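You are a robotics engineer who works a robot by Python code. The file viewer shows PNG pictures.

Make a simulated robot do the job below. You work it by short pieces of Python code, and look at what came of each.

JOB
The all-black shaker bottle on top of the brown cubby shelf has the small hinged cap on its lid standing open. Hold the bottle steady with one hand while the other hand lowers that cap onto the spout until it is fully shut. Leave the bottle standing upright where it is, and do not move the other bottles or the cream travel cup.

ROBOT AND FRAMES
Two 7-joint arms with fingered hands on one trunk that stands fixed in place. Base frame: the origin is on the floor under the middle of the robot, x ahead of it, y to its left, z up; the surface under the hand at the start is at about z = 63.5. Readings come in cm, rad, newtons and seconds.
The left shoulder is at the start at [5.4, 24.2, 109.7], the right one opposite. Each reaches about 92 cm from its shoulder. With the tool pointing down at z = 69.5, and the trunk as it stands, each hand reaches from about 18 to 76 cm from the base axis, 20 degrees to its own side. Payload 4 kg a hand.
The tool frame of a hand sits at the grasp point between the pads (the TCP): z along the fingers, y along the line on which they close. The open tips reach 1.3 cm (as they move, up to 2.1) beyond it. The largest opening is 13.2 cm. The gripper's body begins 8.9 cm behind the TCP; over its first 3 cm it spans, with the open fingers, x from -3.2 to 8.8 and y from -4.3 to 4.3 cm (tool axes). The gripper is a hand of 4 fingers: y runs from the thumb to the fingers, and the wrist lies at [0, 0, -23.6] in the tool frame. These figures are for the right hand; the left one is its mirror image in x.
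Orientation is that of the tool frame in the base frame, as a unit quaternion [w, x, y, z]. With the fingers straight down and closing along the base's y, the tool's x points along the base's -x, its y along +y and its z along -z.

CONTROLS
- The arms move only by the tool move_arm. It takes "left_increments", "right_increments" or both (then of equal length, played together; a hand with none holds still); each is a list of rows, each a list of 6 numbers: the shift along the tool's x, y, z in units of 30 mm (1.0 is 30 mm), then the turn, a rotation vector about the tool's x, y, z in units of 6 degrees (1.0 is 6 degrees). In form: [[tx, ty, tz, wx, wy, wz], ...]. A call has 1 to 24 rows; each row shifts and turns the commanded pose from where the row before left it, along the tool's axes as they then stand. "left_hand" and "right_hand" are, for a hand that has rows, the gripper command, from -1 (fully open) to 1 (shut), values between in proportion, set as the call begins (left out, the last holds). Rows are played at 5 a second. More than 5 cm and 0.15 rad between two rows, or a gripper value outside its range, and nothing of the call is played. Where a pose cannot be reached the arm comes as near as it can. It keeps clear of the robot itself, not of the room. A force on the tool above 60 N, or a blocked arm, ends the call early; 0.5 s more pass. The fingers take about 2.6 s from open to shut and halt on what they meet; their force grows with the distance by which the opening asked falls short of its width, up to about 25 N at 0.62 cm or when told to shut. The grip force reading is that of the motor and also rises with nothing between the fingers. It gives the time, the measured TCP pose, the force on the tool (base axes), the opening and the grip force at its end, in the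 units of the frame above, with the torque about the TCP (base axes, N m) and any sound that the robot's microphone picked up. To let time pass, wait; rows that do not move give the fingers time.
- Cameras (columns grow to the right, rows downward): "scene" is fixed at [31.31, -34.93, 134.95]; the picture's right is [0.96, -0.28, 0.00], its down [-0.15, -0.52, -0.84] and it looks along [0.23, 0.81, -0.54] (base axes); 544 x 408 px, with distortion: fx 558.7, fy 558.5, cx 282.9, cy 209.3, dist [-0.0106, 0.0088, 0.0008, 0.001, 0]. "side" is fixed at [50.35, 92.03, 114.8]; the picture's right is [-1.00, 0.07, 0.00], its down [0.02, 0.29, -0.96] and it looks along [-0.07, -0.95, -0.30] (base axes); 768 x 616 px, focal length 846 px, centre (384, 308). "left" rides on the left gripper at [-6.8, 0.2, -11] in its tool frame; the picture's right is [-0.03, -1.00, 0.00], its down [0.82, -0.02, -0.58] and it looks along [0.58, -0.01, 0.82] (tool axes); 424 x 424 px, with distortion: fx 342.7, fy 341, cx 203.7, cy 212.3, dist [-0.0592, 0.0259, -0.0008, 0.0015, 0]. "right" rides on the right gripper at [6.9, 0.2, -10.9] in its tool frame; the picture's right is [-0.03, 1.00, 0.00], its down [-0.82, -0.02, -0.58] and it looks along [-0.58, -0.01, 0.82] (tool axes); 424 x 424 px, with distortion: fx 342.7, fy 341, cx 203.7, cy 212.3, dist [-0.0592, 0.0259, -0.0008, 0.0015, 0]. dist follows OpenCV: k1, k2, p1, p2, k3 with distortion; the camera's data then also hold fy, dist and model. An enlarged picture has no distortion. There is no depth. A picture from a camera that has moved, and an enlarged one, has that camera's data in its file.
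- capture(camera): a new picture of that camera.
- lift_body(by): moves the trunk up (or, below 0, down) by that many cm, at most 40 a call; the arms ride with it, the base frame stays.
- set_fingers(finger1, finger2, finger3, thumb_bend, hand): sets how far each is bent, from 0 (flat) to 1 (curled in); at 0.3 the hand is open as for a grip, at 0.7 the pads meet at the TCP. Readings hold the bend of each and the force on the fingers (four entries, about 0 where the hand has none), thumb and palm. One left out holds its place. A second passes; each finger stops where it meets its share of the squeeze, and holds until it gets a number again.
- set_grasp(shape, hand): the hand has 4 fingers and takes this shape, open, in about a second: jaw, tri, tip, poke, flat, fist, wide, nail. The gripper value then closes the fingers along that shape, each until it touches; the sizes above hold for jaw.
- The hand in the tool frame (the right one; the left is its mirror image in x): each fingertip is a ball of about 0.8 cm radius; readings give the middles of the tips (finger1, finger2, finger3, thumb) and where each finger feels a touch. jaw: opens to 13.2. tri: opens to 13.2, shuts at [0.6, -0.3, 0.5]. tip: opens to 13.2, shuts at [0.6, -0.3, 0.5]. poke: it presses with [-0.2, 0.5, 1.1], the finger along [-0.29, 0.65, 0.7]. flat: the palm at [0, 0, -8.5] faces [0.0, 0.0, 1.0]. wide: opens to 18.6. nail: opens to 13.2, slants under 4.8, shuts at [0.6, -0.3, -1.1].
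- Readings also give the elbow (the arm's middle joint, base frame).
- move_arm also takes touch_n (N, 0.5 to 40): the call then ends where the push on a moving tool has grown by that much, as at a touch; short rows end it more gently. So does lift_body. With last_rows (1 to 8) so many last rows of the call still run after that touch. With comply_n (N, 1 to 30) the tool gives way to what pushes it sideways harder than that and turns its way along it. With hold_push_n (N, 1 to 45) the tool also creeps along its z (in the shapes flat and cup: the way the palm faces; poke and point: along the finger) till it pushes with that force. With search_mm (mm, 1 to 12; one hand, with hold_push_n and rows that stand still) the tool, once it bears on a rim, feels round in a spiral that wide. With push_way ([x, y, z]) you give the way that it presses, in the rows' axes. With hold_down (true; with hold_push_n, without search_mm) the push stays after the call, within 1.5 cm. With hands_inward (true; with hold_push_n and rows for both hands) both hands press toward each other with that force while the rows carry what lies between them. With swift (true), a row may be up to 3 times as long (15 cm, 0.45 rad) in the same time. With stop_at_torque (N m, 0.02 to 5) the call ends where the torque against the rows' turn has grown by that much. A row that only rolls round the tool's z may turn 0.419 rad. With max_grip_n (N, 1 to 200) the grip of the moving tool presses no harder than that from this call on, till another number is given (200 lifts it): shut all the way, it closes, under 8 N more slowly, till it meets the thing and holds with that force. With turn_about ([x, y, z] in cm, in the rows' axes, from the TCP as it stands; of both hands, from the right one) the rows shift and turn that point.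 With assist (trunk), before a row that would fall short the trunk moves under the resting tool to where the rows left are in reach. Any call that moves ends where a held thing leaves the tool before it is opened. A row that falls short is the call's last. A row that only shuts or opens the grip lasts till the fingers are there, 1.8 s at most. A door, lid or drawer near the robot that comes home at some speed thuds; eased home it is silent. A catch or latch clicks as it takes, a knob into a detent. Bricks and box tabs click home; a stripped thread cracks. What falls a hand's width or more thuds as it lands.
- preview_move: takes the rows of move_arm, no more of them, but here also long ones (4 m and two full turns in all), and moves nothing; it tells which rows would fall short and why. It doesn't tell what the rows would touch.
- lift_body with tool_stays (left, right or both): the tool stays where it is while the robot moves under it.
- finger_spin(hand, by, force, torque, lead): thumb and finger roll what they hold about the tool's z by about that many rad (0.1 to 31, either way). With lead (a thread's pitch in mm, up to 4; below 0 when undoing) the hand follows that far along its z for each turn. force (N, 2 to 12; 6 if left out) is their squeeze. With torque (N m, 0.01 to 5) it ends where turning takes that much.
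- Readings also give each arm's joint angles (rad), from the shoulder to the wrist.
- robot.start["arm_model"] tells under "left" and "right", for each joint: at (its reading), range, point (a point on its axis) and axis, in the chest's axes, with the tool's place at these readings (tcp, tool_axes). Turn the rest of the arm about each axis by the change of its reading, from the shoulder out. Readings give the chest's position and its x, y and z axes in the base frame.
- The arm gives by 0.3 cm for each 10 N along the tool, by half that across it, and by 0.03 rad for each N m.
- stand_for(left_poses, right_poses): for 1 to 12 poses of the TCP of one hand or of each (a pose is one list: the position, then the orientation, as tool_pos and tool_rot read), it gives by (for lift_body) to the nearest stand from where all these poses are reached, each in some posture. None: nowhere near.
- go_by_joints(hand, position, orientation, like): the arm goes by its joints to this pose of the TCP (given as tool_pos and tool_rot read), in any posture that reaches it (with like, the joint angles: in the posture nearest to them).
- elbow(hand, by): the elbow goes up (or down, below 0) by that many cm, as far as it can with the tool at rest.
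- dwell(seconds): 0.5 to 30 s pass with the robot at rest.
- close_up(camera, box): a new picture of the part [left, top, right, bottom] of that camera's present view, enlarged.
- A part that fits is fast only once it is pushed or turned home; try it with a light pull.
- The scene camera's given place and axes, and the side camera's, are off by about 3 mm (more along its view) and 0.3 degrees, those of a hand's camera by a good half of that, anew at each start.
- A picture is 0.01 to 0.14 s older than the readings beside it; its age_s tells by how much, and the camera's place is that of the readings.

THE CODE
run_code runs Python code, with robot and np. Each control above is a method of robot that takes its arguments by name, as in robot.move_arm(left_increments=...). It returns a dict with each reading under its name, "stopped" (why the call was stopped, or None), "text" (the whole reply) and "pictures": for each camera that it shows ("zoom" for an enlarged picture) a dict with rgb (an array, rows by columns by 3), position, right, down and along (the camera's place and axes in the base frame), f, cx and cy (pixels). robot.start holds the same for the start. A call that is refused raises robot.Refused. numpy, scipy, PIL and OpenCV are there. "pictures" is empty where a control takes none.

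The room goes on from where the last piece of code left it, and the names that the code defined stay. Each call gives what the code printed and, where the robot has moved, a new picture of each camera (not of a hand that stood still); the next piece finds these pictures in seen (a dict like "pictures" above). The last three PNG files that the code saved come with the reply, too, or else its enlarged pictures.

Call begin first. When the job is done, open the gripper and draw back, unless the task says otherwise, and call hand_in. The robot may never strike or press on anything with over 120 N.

Request:
begin()

```text
The code runs in /workdir/runs/start0.
t: 0.0
left_tool_pos: [44.16, 48.04, 102.87]
left_tool_rot: [0.0, 0.0, 1.0, 0.0]
left_force: [0.0, -0.3, -0.1]
left_moment: [0.01, 0.03, 0.01]
left_opening: 13.18
left_grip_force: 0.2
left_shape: jaw
left_bend: [0.3, 0.3, 0.3, 0.3]
left_finger forces: [0.1, 0.0, 0.0, 0.1, 0.0, 0.0]
left_fingertips: [[-1.77, 7.43, 0.55], [1.83, 7.44, 0.46], [1.76, -7.42, 0.59], [-1.76, -7.41, 0.51]]
left_joint angles: [-0.07, 2.091, 0.265, 1.745, -1.065, 1.517, -1.288]
left_elbow: [11.98, 54.52, 127.07]
right_tool_pos: [54.25, -2.91, 96.96]
right_tool_rot: [-0.001, 0.0, 1.0, 0.0]
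right_force: [0.5, -0.3, 0.3]
right_moment: [-0.02, -0.01, 0.01]
right_opening: 13.21
right_grip_force: 0.0
right_shape: jaw
right_bend: [0.3, 0.3, 0.3, 0.3]
right_finger forces: [0.1, 0.1, 0.0, 0.1, 0.1, 0.1]
right_fingertips: [[1.81, 7.37, 0.53], [-1.78, 7.44, 0.52], [-1.79, -7.38, 0.51], [1.81, -7.43, 0.44]]
right_joint angles: [1.593, 0.223, -1.091, 1.478, 1.408, -2.011, -0.377]
right_elbow: [40.43, -29.33, 107.66]
trunk travel left (down, up): [-32.5, 43.0]
chest position: [3.46, -0.05, 109.81]
chest axes: [[0.9913, 0.0, -0.1318], [0.0, 1.0, -0.0001], [0.1318, 0.0001, 0.9913]]
at 0 s; pictures: scene, right, left, side
```

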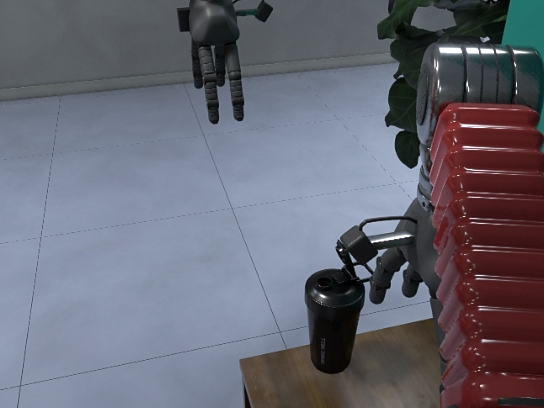

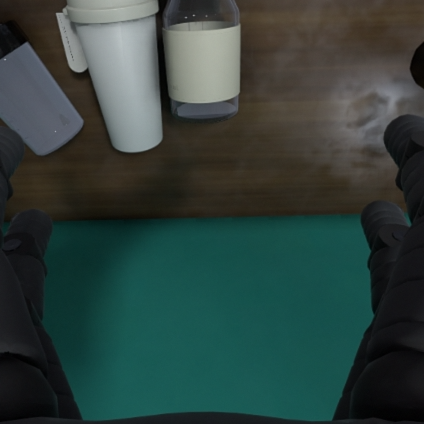

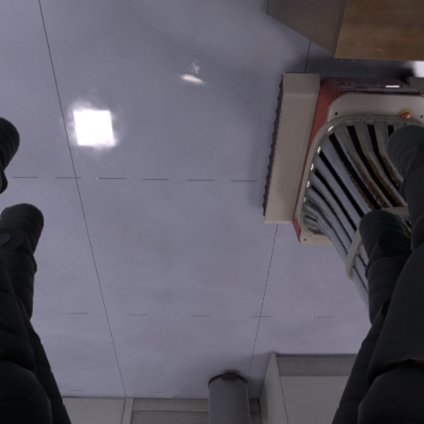

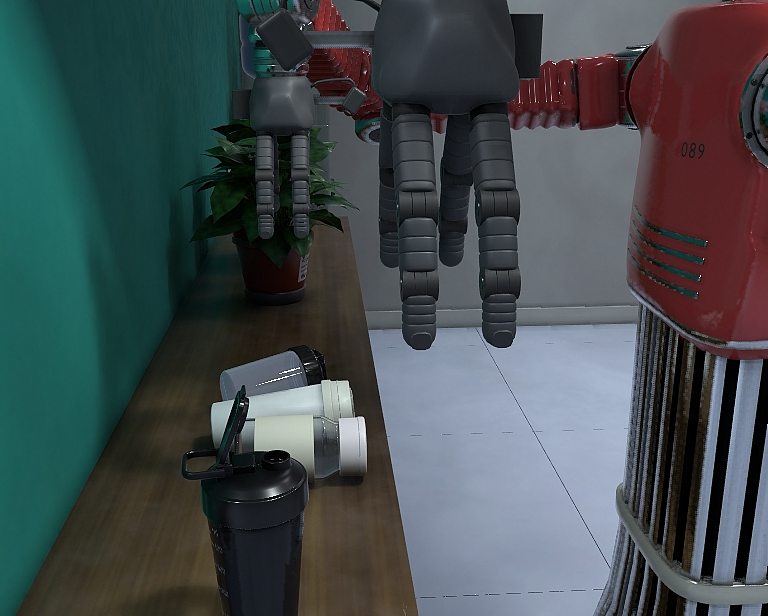

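```python
import numpy as np, json
from PIL import Image
print(robot.start.keys())
print(json.dumps(robot.start["arm_model"]))
for k,v in robot.start["pictures"].items():
    print(k,{a:(b if a!='rgb' else b.shape) for a,b in v.items()})
a=robot.close_up(camera="side",box=[160,370,340,550]); 
b=robot.close_up(camera="scene",box=[270,230,410,380])
for n,r in (('a',a),('b',b)):
    p=r['pictures']['zoom']; print({a:(b if a!='rgb' else b.shape) for a,b in p.items()})
    Image.fromarray(p['rgb']).save(n+'.png')
```

```text
dict_keys(['stopped', 'text', 't', 'left_tool_pos', 'left_tool_rot', 'left_force', 'left_moment', 'left_opening', 'left_grip_force', 'left_shape', 'left_bend', 'left_finger forces', 'left_fingertips', 'left_joint angles', 'left_elbow', 'right_tool_pos', 'right_tool_rot', 'right_force', 'right_moment', 'right_opening', 'right_grip_force', 'right_shape', 'right_bend', 'right_finger forces', 'right_fingertips', 'right_joint angles', 'right_elbow', 'trunk travel left (down, up)', 'chest position', 'chest axes', 'pictures', 'arm_model'])
{"left": {"at": [-0.06912, 2.09003, 0.26477, 1.74533, -1.06465, 1.51652, -1.28788], "range": [[-1.15192, 2.96706], [-0.40143, 2.56563], [-2.56563, 2.56563], [0.03491, 2.51327], [-2.86234, 2.86234], [-2.00713, 2.00713], [-3.00197, 3.00197]], "point": [[1.88, 17.04, 0.14], [1.88, 24.23, 0.14], [2.24, 33.44, 5.39], [6.09, 54.53, 18.15], [16.72, 54.19, 20.49], [37.98, 48.0, 22.1], [38.7, 48.0, 16.65]], "axis": [[0.0, -1.0, -0.0001], [0.9977, 0.0, -0.0681], [-0.0338, -0.8682, -0.4951], [0.204, 0.479, -0.8538], [-0.9576, 0.2787, -0.0725], [0.2767, 0.9603, 0.0369], [-0.1317, -0.0002, 0.9913]], "slides": [false, false, false, false, false, false, false], "tcp": [41.09, 48.0, -1.33], "tool_axes": [[-0.9913, -0.0001, -0.1317], [-0.0001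, 1.0, 0.0002], [0.1317, 0.0002, -0.9913]]}, "right": {"at": [1.59314, 0.22253, -1.09135, 1.47829, 1.40883, -2.01062, -0.37751], "range": [[-1.15192, 2.96706], [-0.40143, 2.56563], [-2.56563, 2.56563], [0.03491, 2.51327], [-2.86234, 2.86234], [-2.00713, 2.00713], [-3.00197, 3.00197]], "point": [[1.88, -17.05, 0.14], [1.88, -24.25, 0.14], [12.22, -26.59, 0.38], [36.93, -29.38, 2.38], [42.74, -21.52, 7.18], [48.83, -2.85, 17.52], [49.55, -2.85, 12.07]], "axis": [[0.0, -1.0, -0.0001], [0.0233, 0.0001, -0.9997], [0.9751, -0.2208, 0.0227], [-0.1224, -0.4499, 0.8846], [0.2744, 0.8413, 0.4658], [0.9216, -0.3684, 0.1225], [0.1317, -0.0002, -0.9913]], "slides": [false, false, false, false, false, false, false], "tcp": [51.94, -2.85, -5.91], "tool_axes": [[-0.9913, -0.0001, -0.1317], [-0.0001, 1.0, -0.0002], [0.1317, -0.0002, -0.9913]]}}
scene {'position': array([ 31.31, -34.93, 134.95]), 'right': array([ 0.9614, -0.275 ,  0.    ]), 'down': array([-0.1486, -0.5194, -0.8415]), 'along': array([ 0.2314,  0.809 , -0.5403]), 'f': 558.7, 'cx': 282.9, 'cy': 209.3, 'fy': 558.5, 'dist': array([-0.0106,  0.0088,  0.0008,  0.001 ,  0.    ]), 'model': 'radial', 'age_s': 0.103, 'rgb': (408, 544, 3)}
right {'position': array([ 47.33,  -2.74, 107.72]), 'right': array([ 0.0258,  0.9997, -0.0028]), 'down': array([ 0.8173, -0.0196,  0.576 ]), 'along': array([ 0.5758, -0.0171, -0.8175]), 'f': 342.7, 'cx': 203.7, 'cy': 212.3, 'fy': 341.0, 'dist': array([-0.0592,  0.0259, -0.0008,  0.0015,  0.    ]), 'model': 'radial', 'age_s': 0.04, 'rgb': (424, 424, 3)}
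left {'position': array([ 50.87,  48.2 , 113.99]), 'right': array([ 2.540e-02, -9.997e-01, -7.000e-04]), 'down': array([-0.8156, -0.0212,  0.5783]), 'along': array([-0.5781, -0.0141, -0.8159]), 'f': 342.7, 'cx': 203.7, 'cy': 212.3, 'fy': 341.0, 'dist': array([-0.0592,  0.0259, -0.0008,  0.0015,  0.    ]), 'model': 'radial', 'age_s': 0.047, 'rgb': (424, 424, 3)}
side {'position': array([ 50.35,  92.03, 114.8 ]), 'right': array([-0.9972,  0.0748,  0.    ]), 'down': array([ 0.0221,  0.2947, -0.9553]), 'along': array([-0.0715, -0.9527, -0.2955]), 'f': 846.2, 'cx': 384.0, 'cy': 308.0, 'age_s': 0.052, 'rgb': (616, 768, 3)}
{'position': array([ 50.35,  92.03, 114.8 ]), 'right': array([-0.9972,  0.0748,  0.    ]), 'down': array([ 0.0221,  0.2947, -0.9553]), 'along': array([-0.0715, -0.9527, -0.2955]), 'f': 2896.0, 'cx': 842.6, 'cy': -212.2, 'age_s': 0.052, 'rgb': (616, 768, 3)}
{'position': array([ 31.31, -34.93, 134.95]), 'right': array([ 0.9614, -0.275 ,  0.    ]), 'down': array([-0.1486, -0.5194, -0.8415]), 'along': array([ 0.2314,  0.809 , -0.5403]), 'f': 1525.2, 'cx': 116.1, 'cy': -56.7, 'age_s': 0.103, 'rgb': (410, 544, 3)}
at 0 s; pictures: a.png, b.png
```

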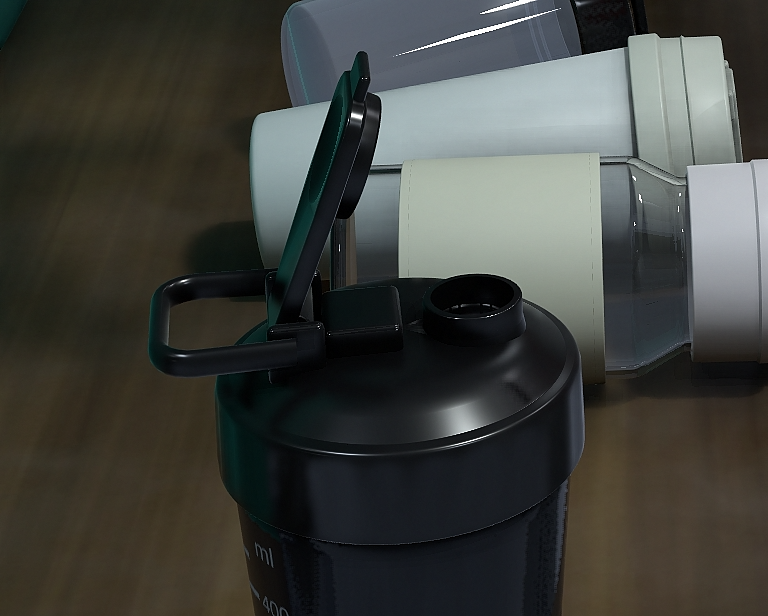

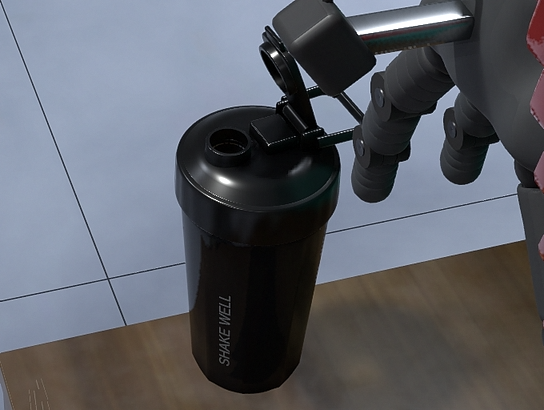

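```python
import cv2
from scipy.spatial.transform import Rotation as Rot
def ray(p,u,v):
    if 'dist' in p:
        K=np.array([[p['f'],0,p['cx']],[0,p.get('fy',p['f']),p['cy']],[0,0,1]])
        x,y=cv2.undistortPoints(np.array([[[u,v]]],float),K,np.array(p['dist']))[0,0]
    else:
        x,y=(u-p['cx'])/p['f'],(v-p['cy'])/p['f']
    d=np.array(p['along'])+x*np.array(p['right'])+y*np.array(p['down'])
    return np.array(p['position'],float),d/np.linalg.norm(d)
def tri(*obs):
    A=np.zeros((3,3));b=np.zeros(3);rs=[ray(*o) for o in obs]
    for o,d in rs:
        M=np.eye(3)-np.outer(d,d);A+=M;b+=M@o
    x=np.linalg.solve(A,b)
    return x.round(2),[round(float(np.linalg.norm(np.cross(x-o,d))),2) for o,d in rs]
def onplane(p,u,v,ax,val):
    o,d=ray(p,u,v);return (o+d*(val-o[ax])/d[ax]).round(2)
def proj(p,X):
    X=np.atleast_2d(X)-np.array(p['position'])
    c=np.stack([X@p['right'],X@p['down'],X@p['along']],1)
    K=np.array([[p['f'],0,p['cx']],[0,p.get('fy',p['f']),p['cy']],[0,0,1]])
    return cv2.projectPoints(c,np.zeros(3),np.zeros(3),K,np.array(p.get('dist',np.zeros(5))))[0][:,0]
A=a['pictures']['zoom'];B=b['pictures']['zoom']
print('spout',tri((A,473,297),(B,228,141)))
print('plug',tri((A,366,155),(B,271,63)))
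print('tip',tri((A,362,58),(B,268,30)))
print('lid rim',tri((A,400,366),(B,257,158)))
S=robot.start['pictures']['scene'];D=robot.start['pictures']['side']
print('base front', onplane(B,245,392,2,63.5),onplane(B,193,362,2,63.5),onplane(B,300,358,2,63.5))
print('shelf corner',onplane(S,240,360,2,63.5),onplane(S,432,319,2,63.5))
print('shelf front',onplane(D,416,615,2,63.5),onplane(D,348,217,2,63.5))
print('shelf back',onplane(D,18,615,2,63.5),onplane(D,200,270,2,63.5))
for n,uv in dict(whitecap=(365,448),base=(215,420),cream=(353,400),grey=(322,365)).items(): print(n,onplane(D,*uv,2,67))
c=robot.close_up(camera="side",box=[170,420,320,540]); d=robot.close_up(camera="scene",box=[295,240,385,320])
C=c['pictures']['zoom'];E=d['pictures']['zoom']
def sv(p,n,g=0.6,s=1):
    im=(255*(p['rgb']/255.)**g).astype(np.uint8)
    if s!=1: im=cv2.resize(im,None,fx=s,fy=s,interpolation=cv2.INTER_CUBIC)
    Image.fromarray(im).save(n+'.png')
sv(C,'a');sv(E,'b',s=2)
```

```text
spout (array([54.8 , 25.21, 80.81]), [0.07, 0.07])
plug (array([57.26, 25.86, 85.13]), [0.11, 0.11])
tip (array([57.08, 25.71, 87.56]), [0.08, 0.08])
lid rim (array([56.67, 25.38, 79.02]), [0.04, 0.04])
base front [55.7  22.47 63.5 ] [53.46 25.52 63.5 ] [59.82 24.03 63.5 ]
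shelf corner [42.24 29.31 63.5 ] [77.77 29.24 63.5 ]
shelf front [42.27 24.68 63.5 ] [  41.98 -170.79   63.5 ]
shelf back [79.74 21.87 63.5 ] [  79.66 -107.44   63.5 ]
whitecap [45.56 -3.41 67.  ]
base [ 65.14 -13.17  67.  ]
cream [ 46.45 -18.49  67.  ]
grey [ 50.76 -32.61  67.  ]
at 0 s; pictures: a.png, b.png
```

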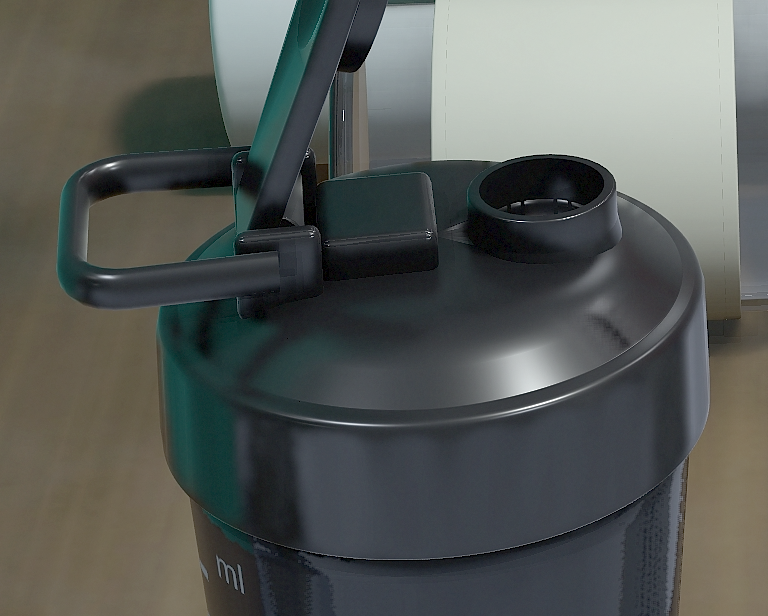

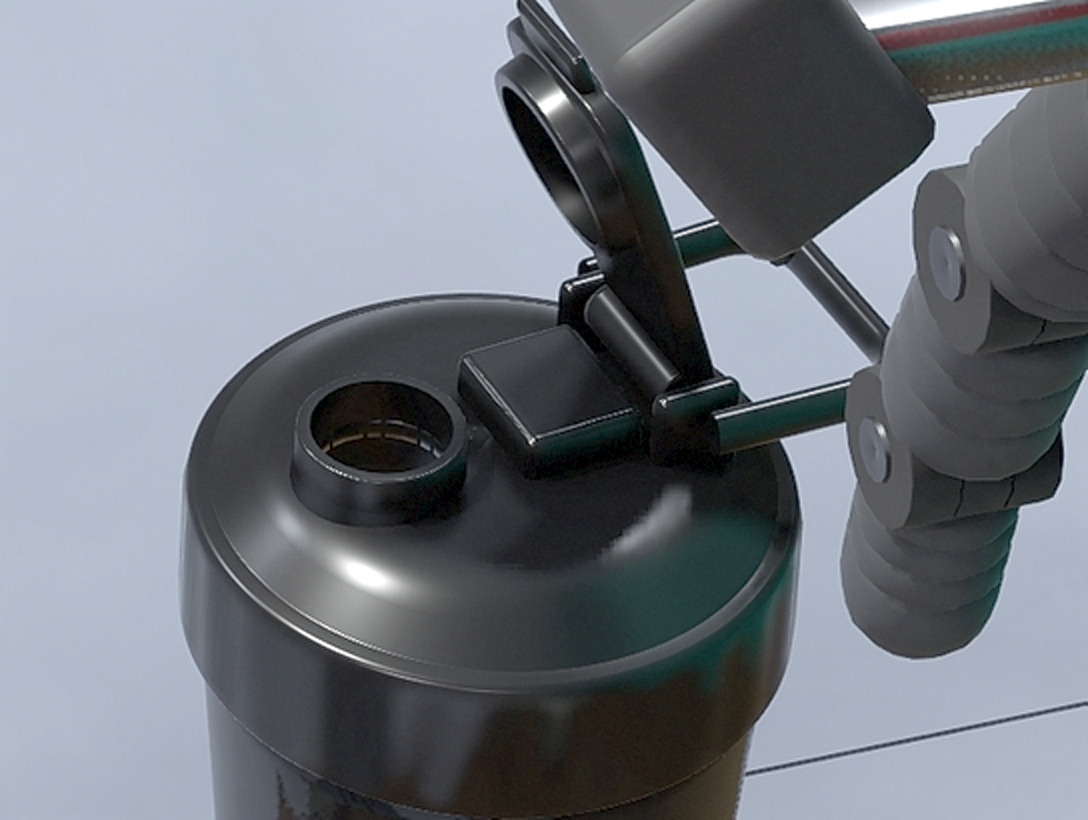

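```python
for n,c_,e_ in [('blk -x+y',(437,234),(462,357)),('blk +x+y',(322,238),(567,326)),('blk -x-y',(428,174),(534,442)),('blk +x-y',(317,180),(640,408)),
                ('spout',(542,184),(381,425)),('ear -y -x',(312,153),(660,402)),('ear -y +x',(236,155),(733,384)),('ear +y -x',(318,234),(566,283))]:
    print(n,tri((C,*c_),(E,e_[0]/2,e_[1]/2)))
print('lid L/R', tri((C,433,300),(E,492/2,490/2)))
last=dict(robot.start)
def q2R(q): return Rot.from_quat([q[1],q[2],q[3],q[0]])
def R2q(R): 
    x,y,z,w=R.as_quat(); return [float(w),float(x),float(y),float(z)]
def axes(z,x):
    z=np.array(z,float);z/=np.linalg.norm(z);x=np.array(x,float);x-=z*(x@z);x/=np.linalg.norm(x)
    return Rot.from_matrix(np.stack([x,np.cross(z,x),z],1))
def pose(h): return np.array(last[h+'_tool_pos'],float),q2R(last[h+'_tool_rot'])
def rows(p0,R0,way,step=2.0,astep=0.1):
    out=[];p,R=np.array(p0,float),R0
    for p1,R1 in way:
        p1=np.array(p1,float); R1=R if R1 is None else R1
        rv=(R.inv()*R1).as_rotvec()
        n=max(1,int(np.ceil(np.linalg.norm(p1-p)/step-1e-6)),int(np.ceil(np.linalg.norm(rv)/astep-1e-6)))
        dp=(p1-p)/n
        for i in range(n):
            out.append([float(v) for v in list(R.inv().apply(dp)/3)+list(rv/n/np.radians(6))])
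            R=R*Rot.from_rotvec(rv/n)
        p=p1
    return out
def show(r,h=None):
    global last
    last.update({k:v for k,v in r.items() if k!='pictures'})
    print('t',r.get('t'),'stopped',r['stopped'])
    for hh in ([h] if h else ['left','right']):
        print(' ',hh,*[f"{k}={r.get(hh+'_'+k)}" for k in ['tool_pos','tool_rot','force','moment','opening','finger forces']])
    for k in r:
        if 'sound' in k or 'heard' in k: print('  ',k,r[k])
def go(h,way,step=2.0,astep=0.1,**kw):
    rs=rows(*pose(h),way,step,astep)
    for i in range(0,len(rs),24):
        r=robot.move_arm(**{h+'_increments':rs[i:i+24]},**kw); show(r,h)
        if r['stopped']: break
    return r
BC=np.array([56.67,25.38])
def RL(deg,pitch=0): # approach heading, from +x toward -y
    a=np.radians(deg);p=np.radians(pitch); return axes([np.cos(a)*np.cos(p),-np.sin(a)*np.cos(p),-np.sin(p)],[0,0,-1])
fd=np.array([-0.29,0.65,0.7]);fd/=np.linalg.norm(fd)
for dg in (30,45,60,75,90):
    R=RL(dg); z=R.apply([0,0,1]); p=np.array([*BC,70.5])+1.5*z
    print(dg,robot.stand_for(left_poses=[list(p)+R2q(R),list(p-12*z)+R2q(R)])['text'])
    print('   ',robot.preview_move(left_increments=rows(*pose('left'),[(p-14*z+[0,0,10],R),(p-14*z,R),(p,R)],10,0.3))['text'])
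```

```text
blk -x+y (array([56.52, 26.48, 80.71]), [0.1, 0.1])
blk +x+y (array([58.32, 26.67, 80.78]), [0.03, 0.03])
blk -x-y (array([56.83, 24.33, 80.74]), [0.12, 0.12])
blk +x-y (array([58.63, 24.57, 80.8 ]), [0.06, 0.06])
spout (array([54.81, 25.16, 80.88]), [0.07, 0.07])
ear -y -x (array([58.75, 24.22, 81.15]), [0.08, 0.08])
ear -y +x (array([59.98, 24.3 , 81.18]), [0.03, 0.03])
ear +y -x (array([58.4 , 27.17, 81.16]), [0.11, 0.11])
lid L/R (array([56.72, 25.46, 78.94]), [0.09, 0.09])
30 by: 0.0
    every row is in reach
left fingertips at the last pose, as now bent (base frame): [[62.0, 30.8, 72.5], [62.0, 30.8, 68.9], [54.6, 17.9, 68.9], [54.6, 17.9, 72.5]]
45 by: -10.0
    left hand would fall short: row 7, 8, 9 (row 7: joint 7 at its end (1 is at the shoulder); short by 4.7 cm and 0.0 rad; another posture of the arm reaches the last pose; with assist the robot looks for a place from which the rows are in reach)
left fingertips at the last pose, as now bent (base frame): [[63.2, 29.2, 72.4], [63.2, 29.2, 68.8], [52.7, 18.7, 68.8], [52.7, 18.7, 72.4]]
60 by: -10.0
    left hand would fall short: row 8, 9, 10 (row 8: joint 7 at its end (1 is at the shoulder); short by 6.9 cm and 0.017 rad; another posture of the arm reaches the last pose; with assist the robot looks for a place from which the rows are in reach)
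left fingertips at the last pose, as now bent (base frame): [[64.0, 27.3, 72.4], [64.0, 27.3, 68.8], [51.2, 19.9, 68.8], [51.2, 19.9, 72.4]]
75 by: -20.0
    left hand would fall short: row 7, 8, 9, 10 (row 7: joint 6, 7 at its end (1 is at the shoulder); short by 0.7 cm and 0.052 rad; another posture of the arm reaches the last pose; with assist the robot looks for a place from which the rows are in reach)
left fingertips at the last pose, as now bent (base frame): [[64.2, 25.3, 72.4], [64.2, 25.3, 68.8], [49.9, 21.5, 68.8], [49.9, 21.5, 72.4]]
90 by: -30.0
    left hand would fall short: row 5, 6, 7, 8, 9, 10 (row 5: joint 1, 7 at its end (1 is at the shoulder); short by 1.4 cm and 0.105 rad; another posture of the arm reaches the last pose; with assist the robot looks for a place from which the rows are in reach)
left fingertips at the last pose, as now bent (base frame): [[64.0, 23.4, 72.5], [64.0, 23.4, 68.9], [49.2, 23.4, 68.9], [49.2, 23.4, 72.5]]
at 0 s; pictures: scene, side
```

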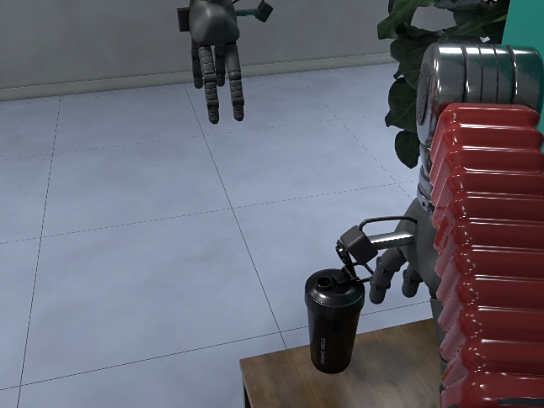

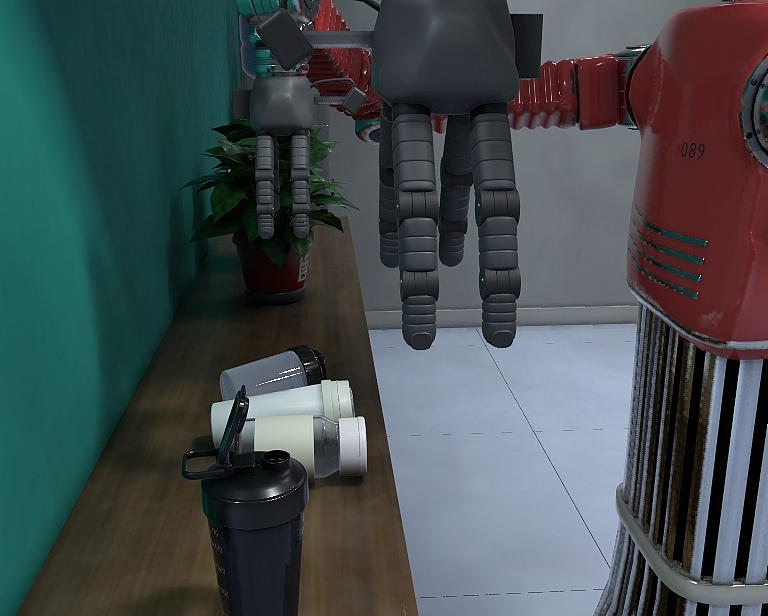

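```python
from scipy.optimize import least_squares
AM=robot.start['arm_model']
def fk(h,q):
    m=AM[h];R=Rot.identity();t=np.zeros(3);pts=[]
    for i in range(7):
        P=np.array(m['point'][i]);ax=np.array(m['axis'][i])
        pts.append(R.apply(P)+t)
        Ri=Rot.from_rotvec(ax/np.linalg.norm(ax)*(q[i]-m['at'][i]))
        t=R.apply(P-Ri.apply(P))+t;R=R*Ri
    Cx=Rot.from_matrix(np.array(last['chest axes']).T);cp=np.array(last['chest position'])
    T=Rot.from_matrix(np.array(m['tool_axes']).T)
    return Cx.apply(R.apply(m['tcp'])+t)+cp,Cx*R*T,Cx.apply(np.array(pts))+cp
for h in('left','right'):
    p,R,pts=fk(h,last[h+'_joint angles']);print(p.round(2),np.round(R2q(R),3),pts[3].round(1))
Rd=q2R([0,0,1,0])
tipT=np.array([-0.2,0.5,1.1])
def Rz(d): return Rot.from_euler('z',d,degrees=True)
cands={'down0':Rd,'down24':Rz(24)*Rd,'down45':Rz(45)*Rd,'down-30':Rz(-30)*Rd}
# finger straight down, tool z heading hd
def fingerdown(hd,frac=1.0):
    f=Rd.apply(fd); ax=np.cross(f,[0,0,-1]);an=np.arccos(-f[2]);R=Rot.from_rotvec(ax/np.linalg.norm(ax)*an*frac)*Rd
    z=R.apply([0,0,1]);return Rz(hd-np.degrees(np.arctan2(z[1],z[0])))*R
for hd in(0,30,60,90): cands['fd%d'%hd]=fingerdown(hd)
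for k,R in cands.items():
    way=[(np.array(P)-R.apply(tipT),R) for P in([61,26,94],[60,25.8,86.5],[54.8,25.2,82.5])]
    print(k,R.as_matrix().T.round(2).tolist(),robot.preview_move(right_increments=rows(*pose('right'),way,10,0.3))['text'].split('\n')[0])
r=robot.set_grasp(shape='poke',hand='right');show(r,'right');print(r['right_fingertips'],r['right_bend'])
z=robot.close_up(camera='side',box=[200,60,380,260]);sv(z['pictures']['zoom'],'a')
```

```text
[ 44.02  47.96 103.07] [-0.     0.     1.     0.001] [ 11.9  54.5 127. ]
[54.2  -2.94 97.11] [ 0.     0.001  1.    -0.   ] [ 40.4 -29.4 107.3]
down0 [[-1.0, 0.0, 0.0], [0.0, 1.0, 0.0], [0.0, 0.0, -1.0]] right hand would fall short: row 2, 3, 4, 5 (row 2: the arm would meet the robot's body; short by 0.9 cm and 0.0 rad; no clear posture reaches the last pose from here; it does with the tool turned by [0.192, -0.192, 0.0] rad about the base axes; with assist the robot looks for a place from which the rows are in reach)
down24 [[-0.91, -0.41, -0.0], [-0.41, 0.91, 0.0], [0.0, 0.0, -1.0]] right hand would fall short: row 2, 3, 4, 5 (row 2: the arm would meet the robot's body; short by 0.9 cm and 0.017 rad; no clear posture reaches the last pose from here; it does with the tool turned by [0.489, -0.192, 0.0] rad about the base axes; with assist the robot looks for a place from which the rows are in reach)
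down45 [[-0.71, -0.71, -0.0], [-0.71, 0.71, 0.0], [0.0, 0.0, -1.0]] right hand would fall short: row 2, 3, 4, 5 (row 2: the arm would meet the robot's body; short by 1.1 cm and 0.035 rad; no clear posture reaches the last pose from here; it does with the tool turned by [0.524, 0.0, 0.0] rad about the base axes; with assist the robot looks for a place from which the rows are in reach)
down-30 [[-0.87, 0.5, 0.0], [0.5, 0.87, 0.0], [0.0, 0.0, -1.0]] right hand would fall short: row 2, 3, 4, 5 (row 2: the arm would meet the robot's body; short by 0.9 cm and 0.017 rad; no clear posture reaches the last pose from here; it does with the tool turned by [0.454, -0.262, 0.0] rad about the base axes; with assist the robot looks for a place from which the rows are in reach)
fd0 [[0.29, -0.91, 0.29], [-0.64, -0.41, -0.65], [0.71, 0.0, -0.7]] right hand would fall short: row 6, 7, 8, 9 (row 6: the arm would meet the robot's body; short by 3.5 cm and 0.244 rad; no clear posture reaches the last pose from here; it does with the tool turned by [0.175, 0.105, 0.175] rad about the base axes; with assist the robot looks for a place from which the rows are in reach)
fd30 [[0.7, -0.65, 0.29], [-0.35, -0.67, -0.65], [0.62, 0.36, -0.7]] every row is in reach
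fd60 [[0.93, -0.21, 0.29], [0.03, -0.76, -0.65], [0.36, 0.62, -0.7]] right hand would fall short: row 11, 12 (row 11: joint 7 at its end (1 is at the shoulder); short by 0.9 cm and 0.087 rad; another posture of the arm reaches the last pose; with assist the robot looks for a place from which the rows are in reach)
fd90 [[0.91, 0.29, 0.29], [0.41, -0.64, -0.65], [-0.0, 0.71, -0.7]] every row is in reach
t 1.6 stopped None
  right tool_pos=[54.36, -2.83, 96.82] tool_rot=[-0.001, 0.0, 1.0, 0.0] force=[-0.4, -0.3, 0.3] moment=[-0.01, 0.02, 0.04] opening=0.0 finger forces=[0.1, 0.0, 0.0, 0.1, 0.0, 0.1]
[[1.84, 1.01, -2.86], [-1.79, 1.08, -3.07], [-1.69, -1.0, -3.11], [0.07, 0.23, 0.63]] [0.8, 0.81, 0.8, 0.31]
at 2 s; pictures: scene, right, side, a.png
```

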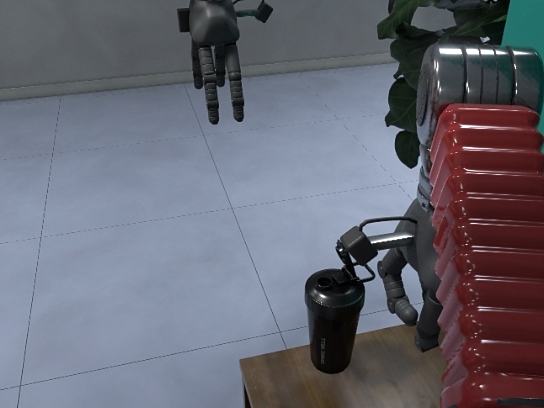

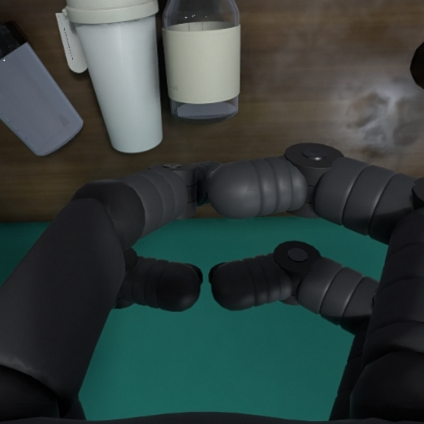

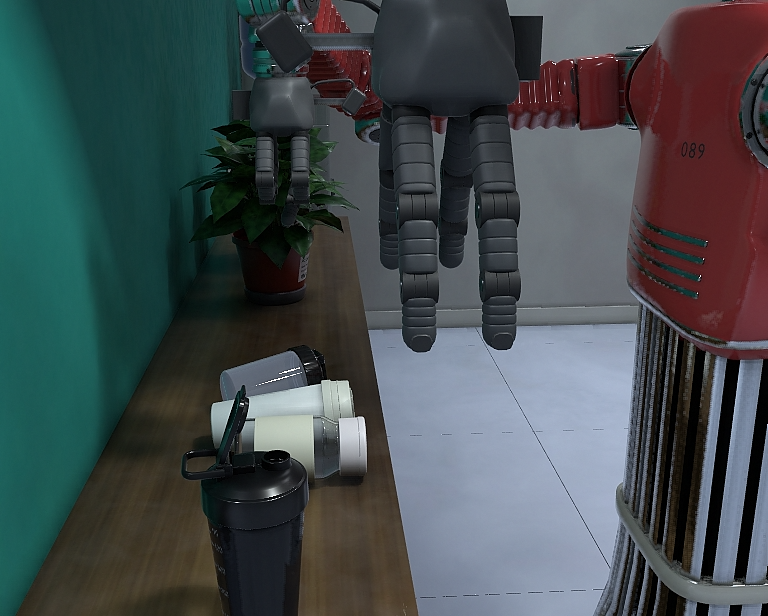

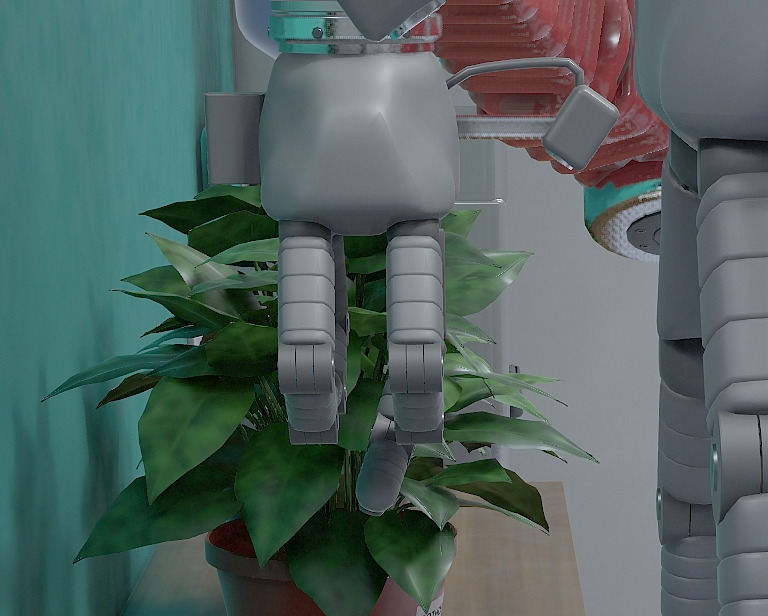

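```python
RLh=RL(30); zL=RLh.apply([0,0,1]); pL=np.array([*BC,70.8])+1.5*zL
way=[(pL-16*zL+[0,2,12],RLh),(pL-14*zL,RLh)]
print(robot.preview_move(left_increments=rows(*pose('left'),way,10,0.3))['text'])
r=go('left',way[:1],step=2.0,astep=0.09)
print(r['left_joint angles'],r['left_elbow'])
```

```text
every row is in reach
left fingertips at the last pose, as now bent (base frame): [[49.9, 37.7, 72.7], [49.9, 37.7, 69.1], [42.5, 24.9, 69.1], [42.5, 24.9, 72.7]]
t 7.3 stopped None
  left tool_pos=[43.97, 34.58, 83.0] tool_rot=[0.684, 0.184, 0.682, -0.181] force=[-0.6, 0.1, 0.1] moment=[0.02, 0.01, 0.0] opening=13.18 finger forces=[0.1, 0.0, 0.0, 0.1, 0.0, 0.1]
[1.761, 1.621, -2.574, 2.11, -1.876, -0.794, -1.799] [5.58, 59.87, 107.12]
at 7 s; pictures: scene, left, side
```

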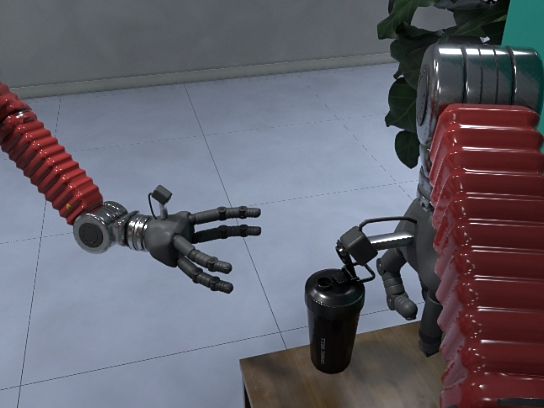

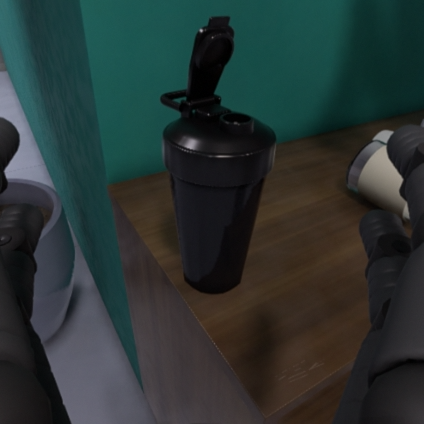

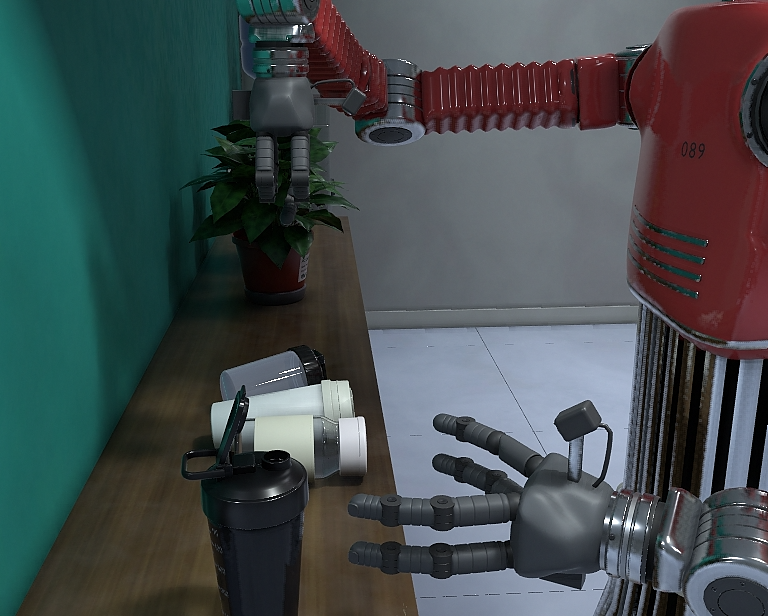

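```python
def overlay(p,curves,n,g=0.6,s=1):
    im=(255*(p['rgb']/255.)**g).astype(np.uint8)
    im=cv2.resize(im,None,fx=s,fy=s,interpolation=cv2.INTER_CUBIC)
    for cu in curves:
        for u,v in proj(p,cu): cv2.circle(im,(int(round((u+.5)*s-.5)),int(round((v+.5)*s-.5))),1,(255,255,0),-1)
    Image.fromarray(im).save(n+'.png')
def circ(c,r,z,n=36):
    t=np.linspace(0,2*np.pi,n,endpoint=False);return np.stack([c[0]+r*np.cos(t),c[1]+r*np.sin(t),z+0*t],1)
model=[circ(BC,3.2,63.5),circ(BC,4.65,78.8),circ(BC,4.65,76.3),circ([54.8,25.18],1.25,80.85,16)]
F=robot.close_up(camera='left',box=[60,0,370,310])['pictures']['zoom']
overlay(F,model,'a',s=2)
G=robot.close_up(camera='left',box=[140,5,300,165])['pictures']['zoom']
sv(G,'b',s=2)
r=go('left',way[1:]);print(r['left_joint angles'],r['left_elbow'])
```

```text
t 9.1 stopped None
  left tool_pos=[45.9, 31.64, 70.85] tool_rot=[0.682, 0.182, 0.684, -0.187] force=[0.9, 0.5, -0.7] moment=[0.01, 0.01, 0.02] opening=13.18 finger forces=[0.0, 0.0, 0.0, 0.0, 0.1, 0.0]
[1.066, 1.222, -2.138, 1.785, -1.73, -1.091, -1.895] [16.02, 56.67, 99.63]
at 9 s; pictures: scene, left, side, a.png, b.png
```

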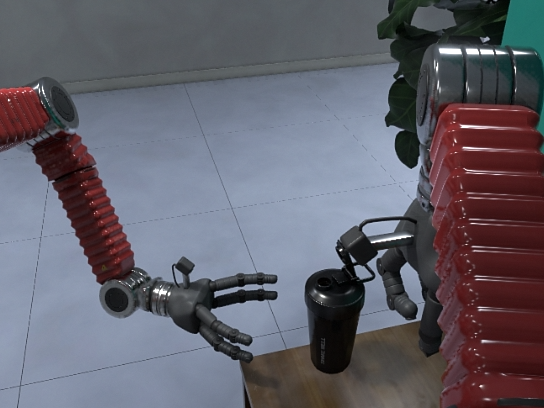

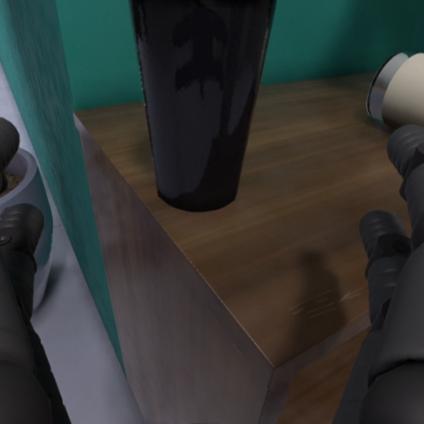

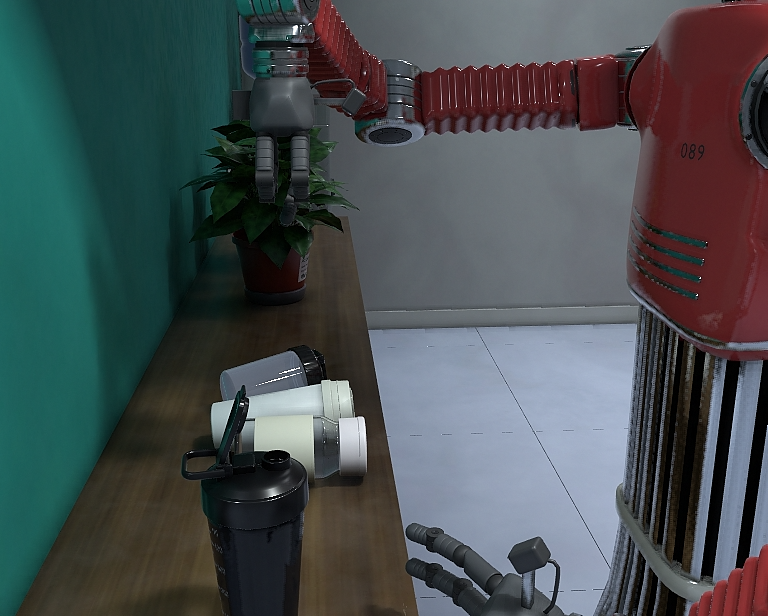

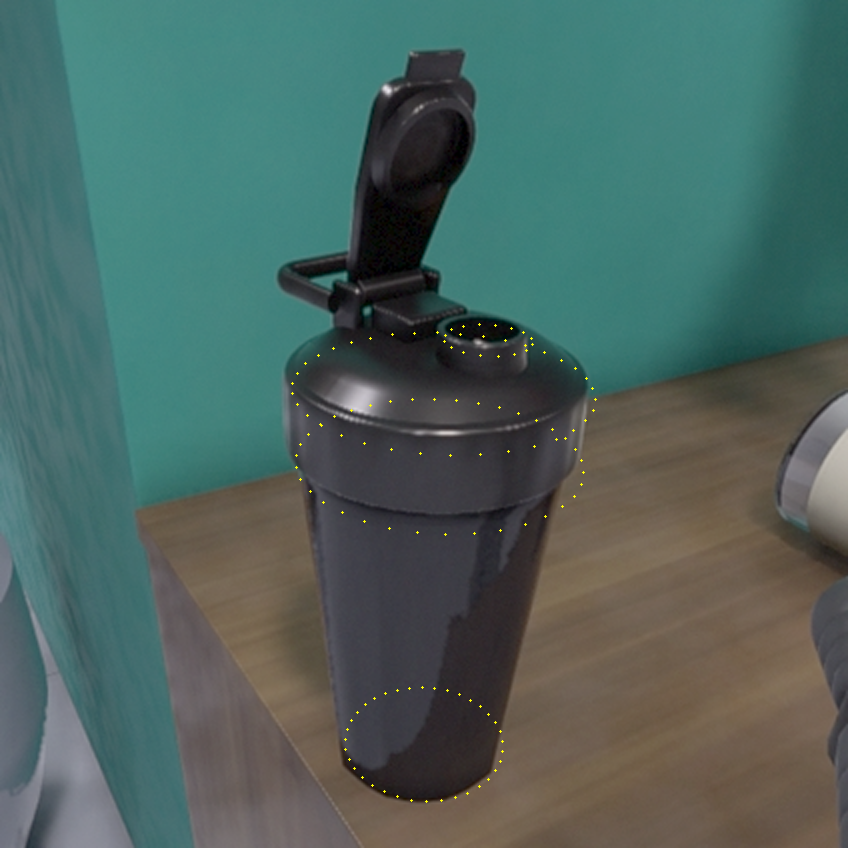

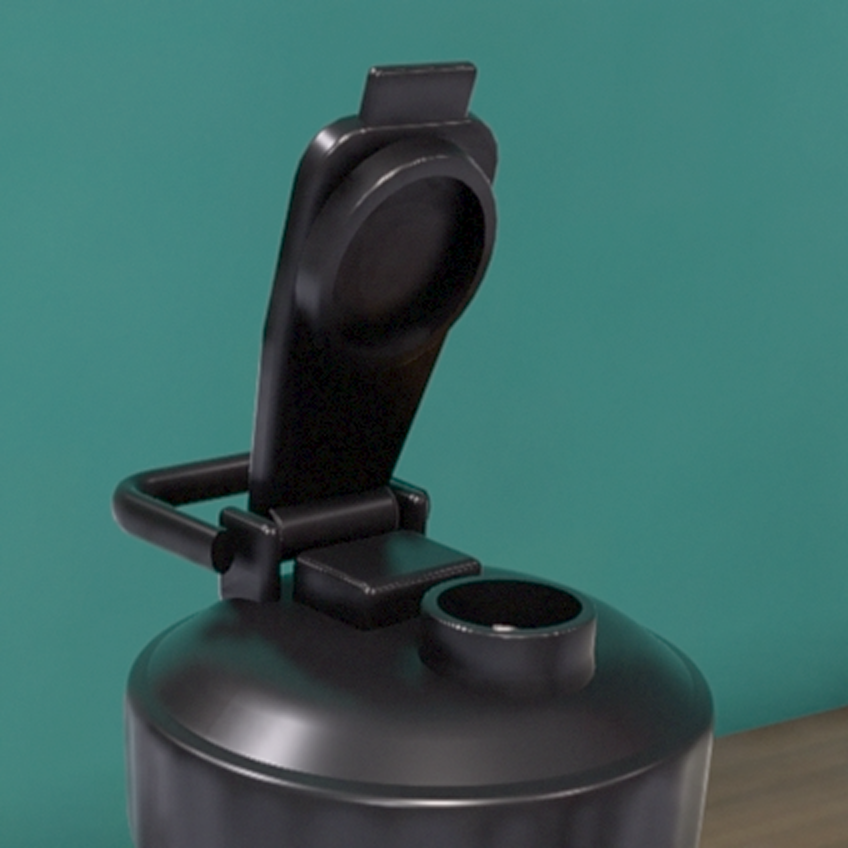

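```python
print('spout',tri((C,542,184),(E,381/2,425/2),(G,255,301.5)))
print('tab',tri((A,363,57),(G,212,33)))
print('hinge',tri((E,632/2,345/2),(G,335/2,522/2)))
print('ring',tri((E,548/2,168/2),(G,410/2,260/2)))
print('blk-x+y',tri((C,437,234),(E,231,178.5),(G,371/2,590/2)))
H=robot.close_up(camera='left',box=[80,0,330,250])['pictures']['zoom']
BC=np.array([56.8,25.55])
overlay(H,[circ(BC,3.1,63.5),circ(BC,3.75,70.8)],'a',s=2)
pL=np.array([*BC,70.8])+1.2*zL
r=go('left',[(pL-6*zL,RLh)],step=1.2,touch_n=4);print(r['left_joint angles'],r['left_elbow'])
```

```text
spout (array([54.85, 25.23, 80.97]), [0.14, 0.1, 0.17])
tab (array([57.1 , 25.79, 87.7 ]), [0.04, 0.04])
hinge (array([59.06, 25.77, 81.11]), [0.12, 0.12])
ring (array([57.42, 25.49, 85.12]), [0.25, 0.25])
blk-x+y (array([56.56, 26.56, 80.82]), [0.18, 0.12, 0.19])
t 12.6 stopped None
  left tool_pos=[52.8, 27.81, 70.81] tool_rot=[0.683, 0.183, 0.683, -0.183] force=[-0.2, -0.2, -0.3] moment=[0.04, -0.01, -0.03] opening=13.18 finger forces=[0.0, 0.0, 0.0, 0.0, 0.0, 0.0]
[1.094, 1.089, -2.047, 1.707, -1.618, -0.991, -1.93] [19.85, 54.19, 97.66]
at 13 s; pictures: scene, left, side, a.png
```

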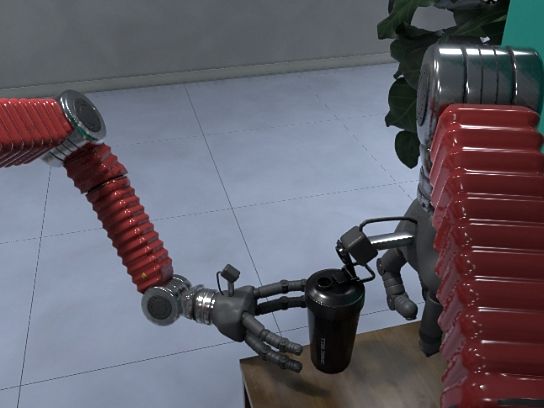

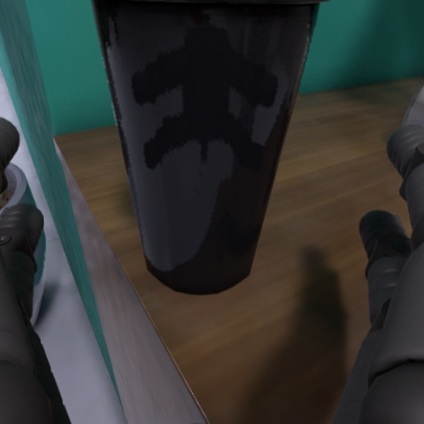

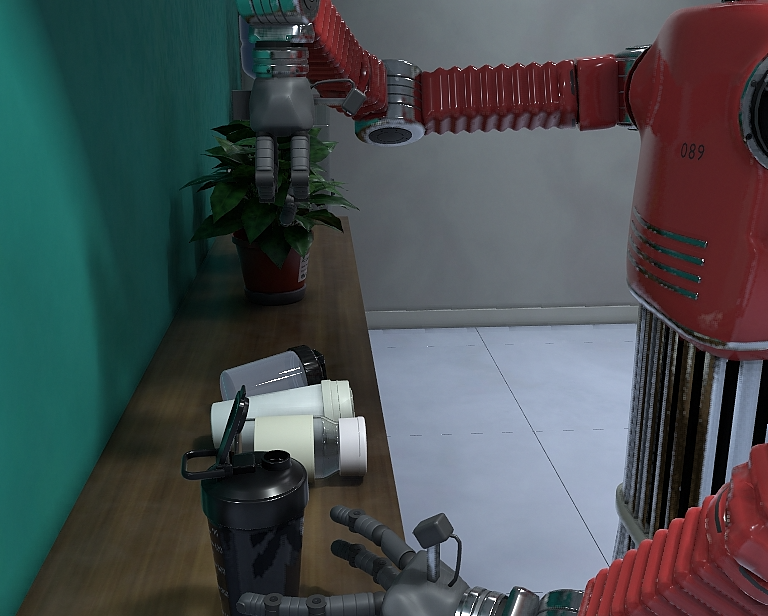

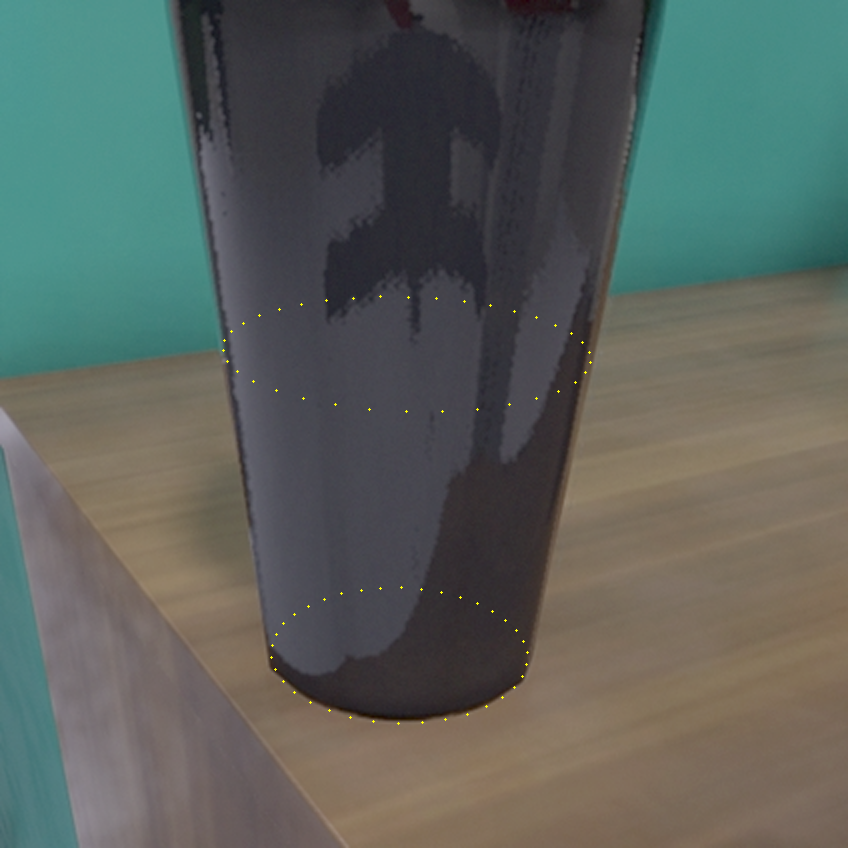

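```python
pL=np.array([*BC,70.8])+0.5*zL
r=go('left',[(pL,RLh)],step=1.0,touch_n=4)
r=robot.move_arm(left_increments=[[0]*6]*4,left_hand=-0.4);show(r,'left');print(r['left_fingertips'])
```

```text
t 15.1 stopped None
  left tool_pos=[57.0, 25.34, 70.8] tool_rot=[0.683, 0.182, 0.683, -0.182] force=[-0.6, -0.5, 0.0] moment=[0.02, -0.01, -0.02] opening=13.18 finger forces=[0.0, 0.0, 0.1, 0.1, 0.0, 0.0]
t 17.1 stopped None
  left tool_pos=[56.98, 25.34, 70.8] tool_rot=[0.683, 0.182, 0.683, -0.182] force=[-0.4, 0.1, -0.3] moment=[0.0, 0.01, -0.02] opening=8.92 finger forces=[0.0, 0.1, 0.0, 0.0, 0.0, 0.0]
[[-1.75, 5.43, 0.58], [1.8, 5.29, 0.6], [1.8, -5.3, 0.61], [-1.77, -5.45, 0.52]]
at 17 s; pictures: scene, left, side
```

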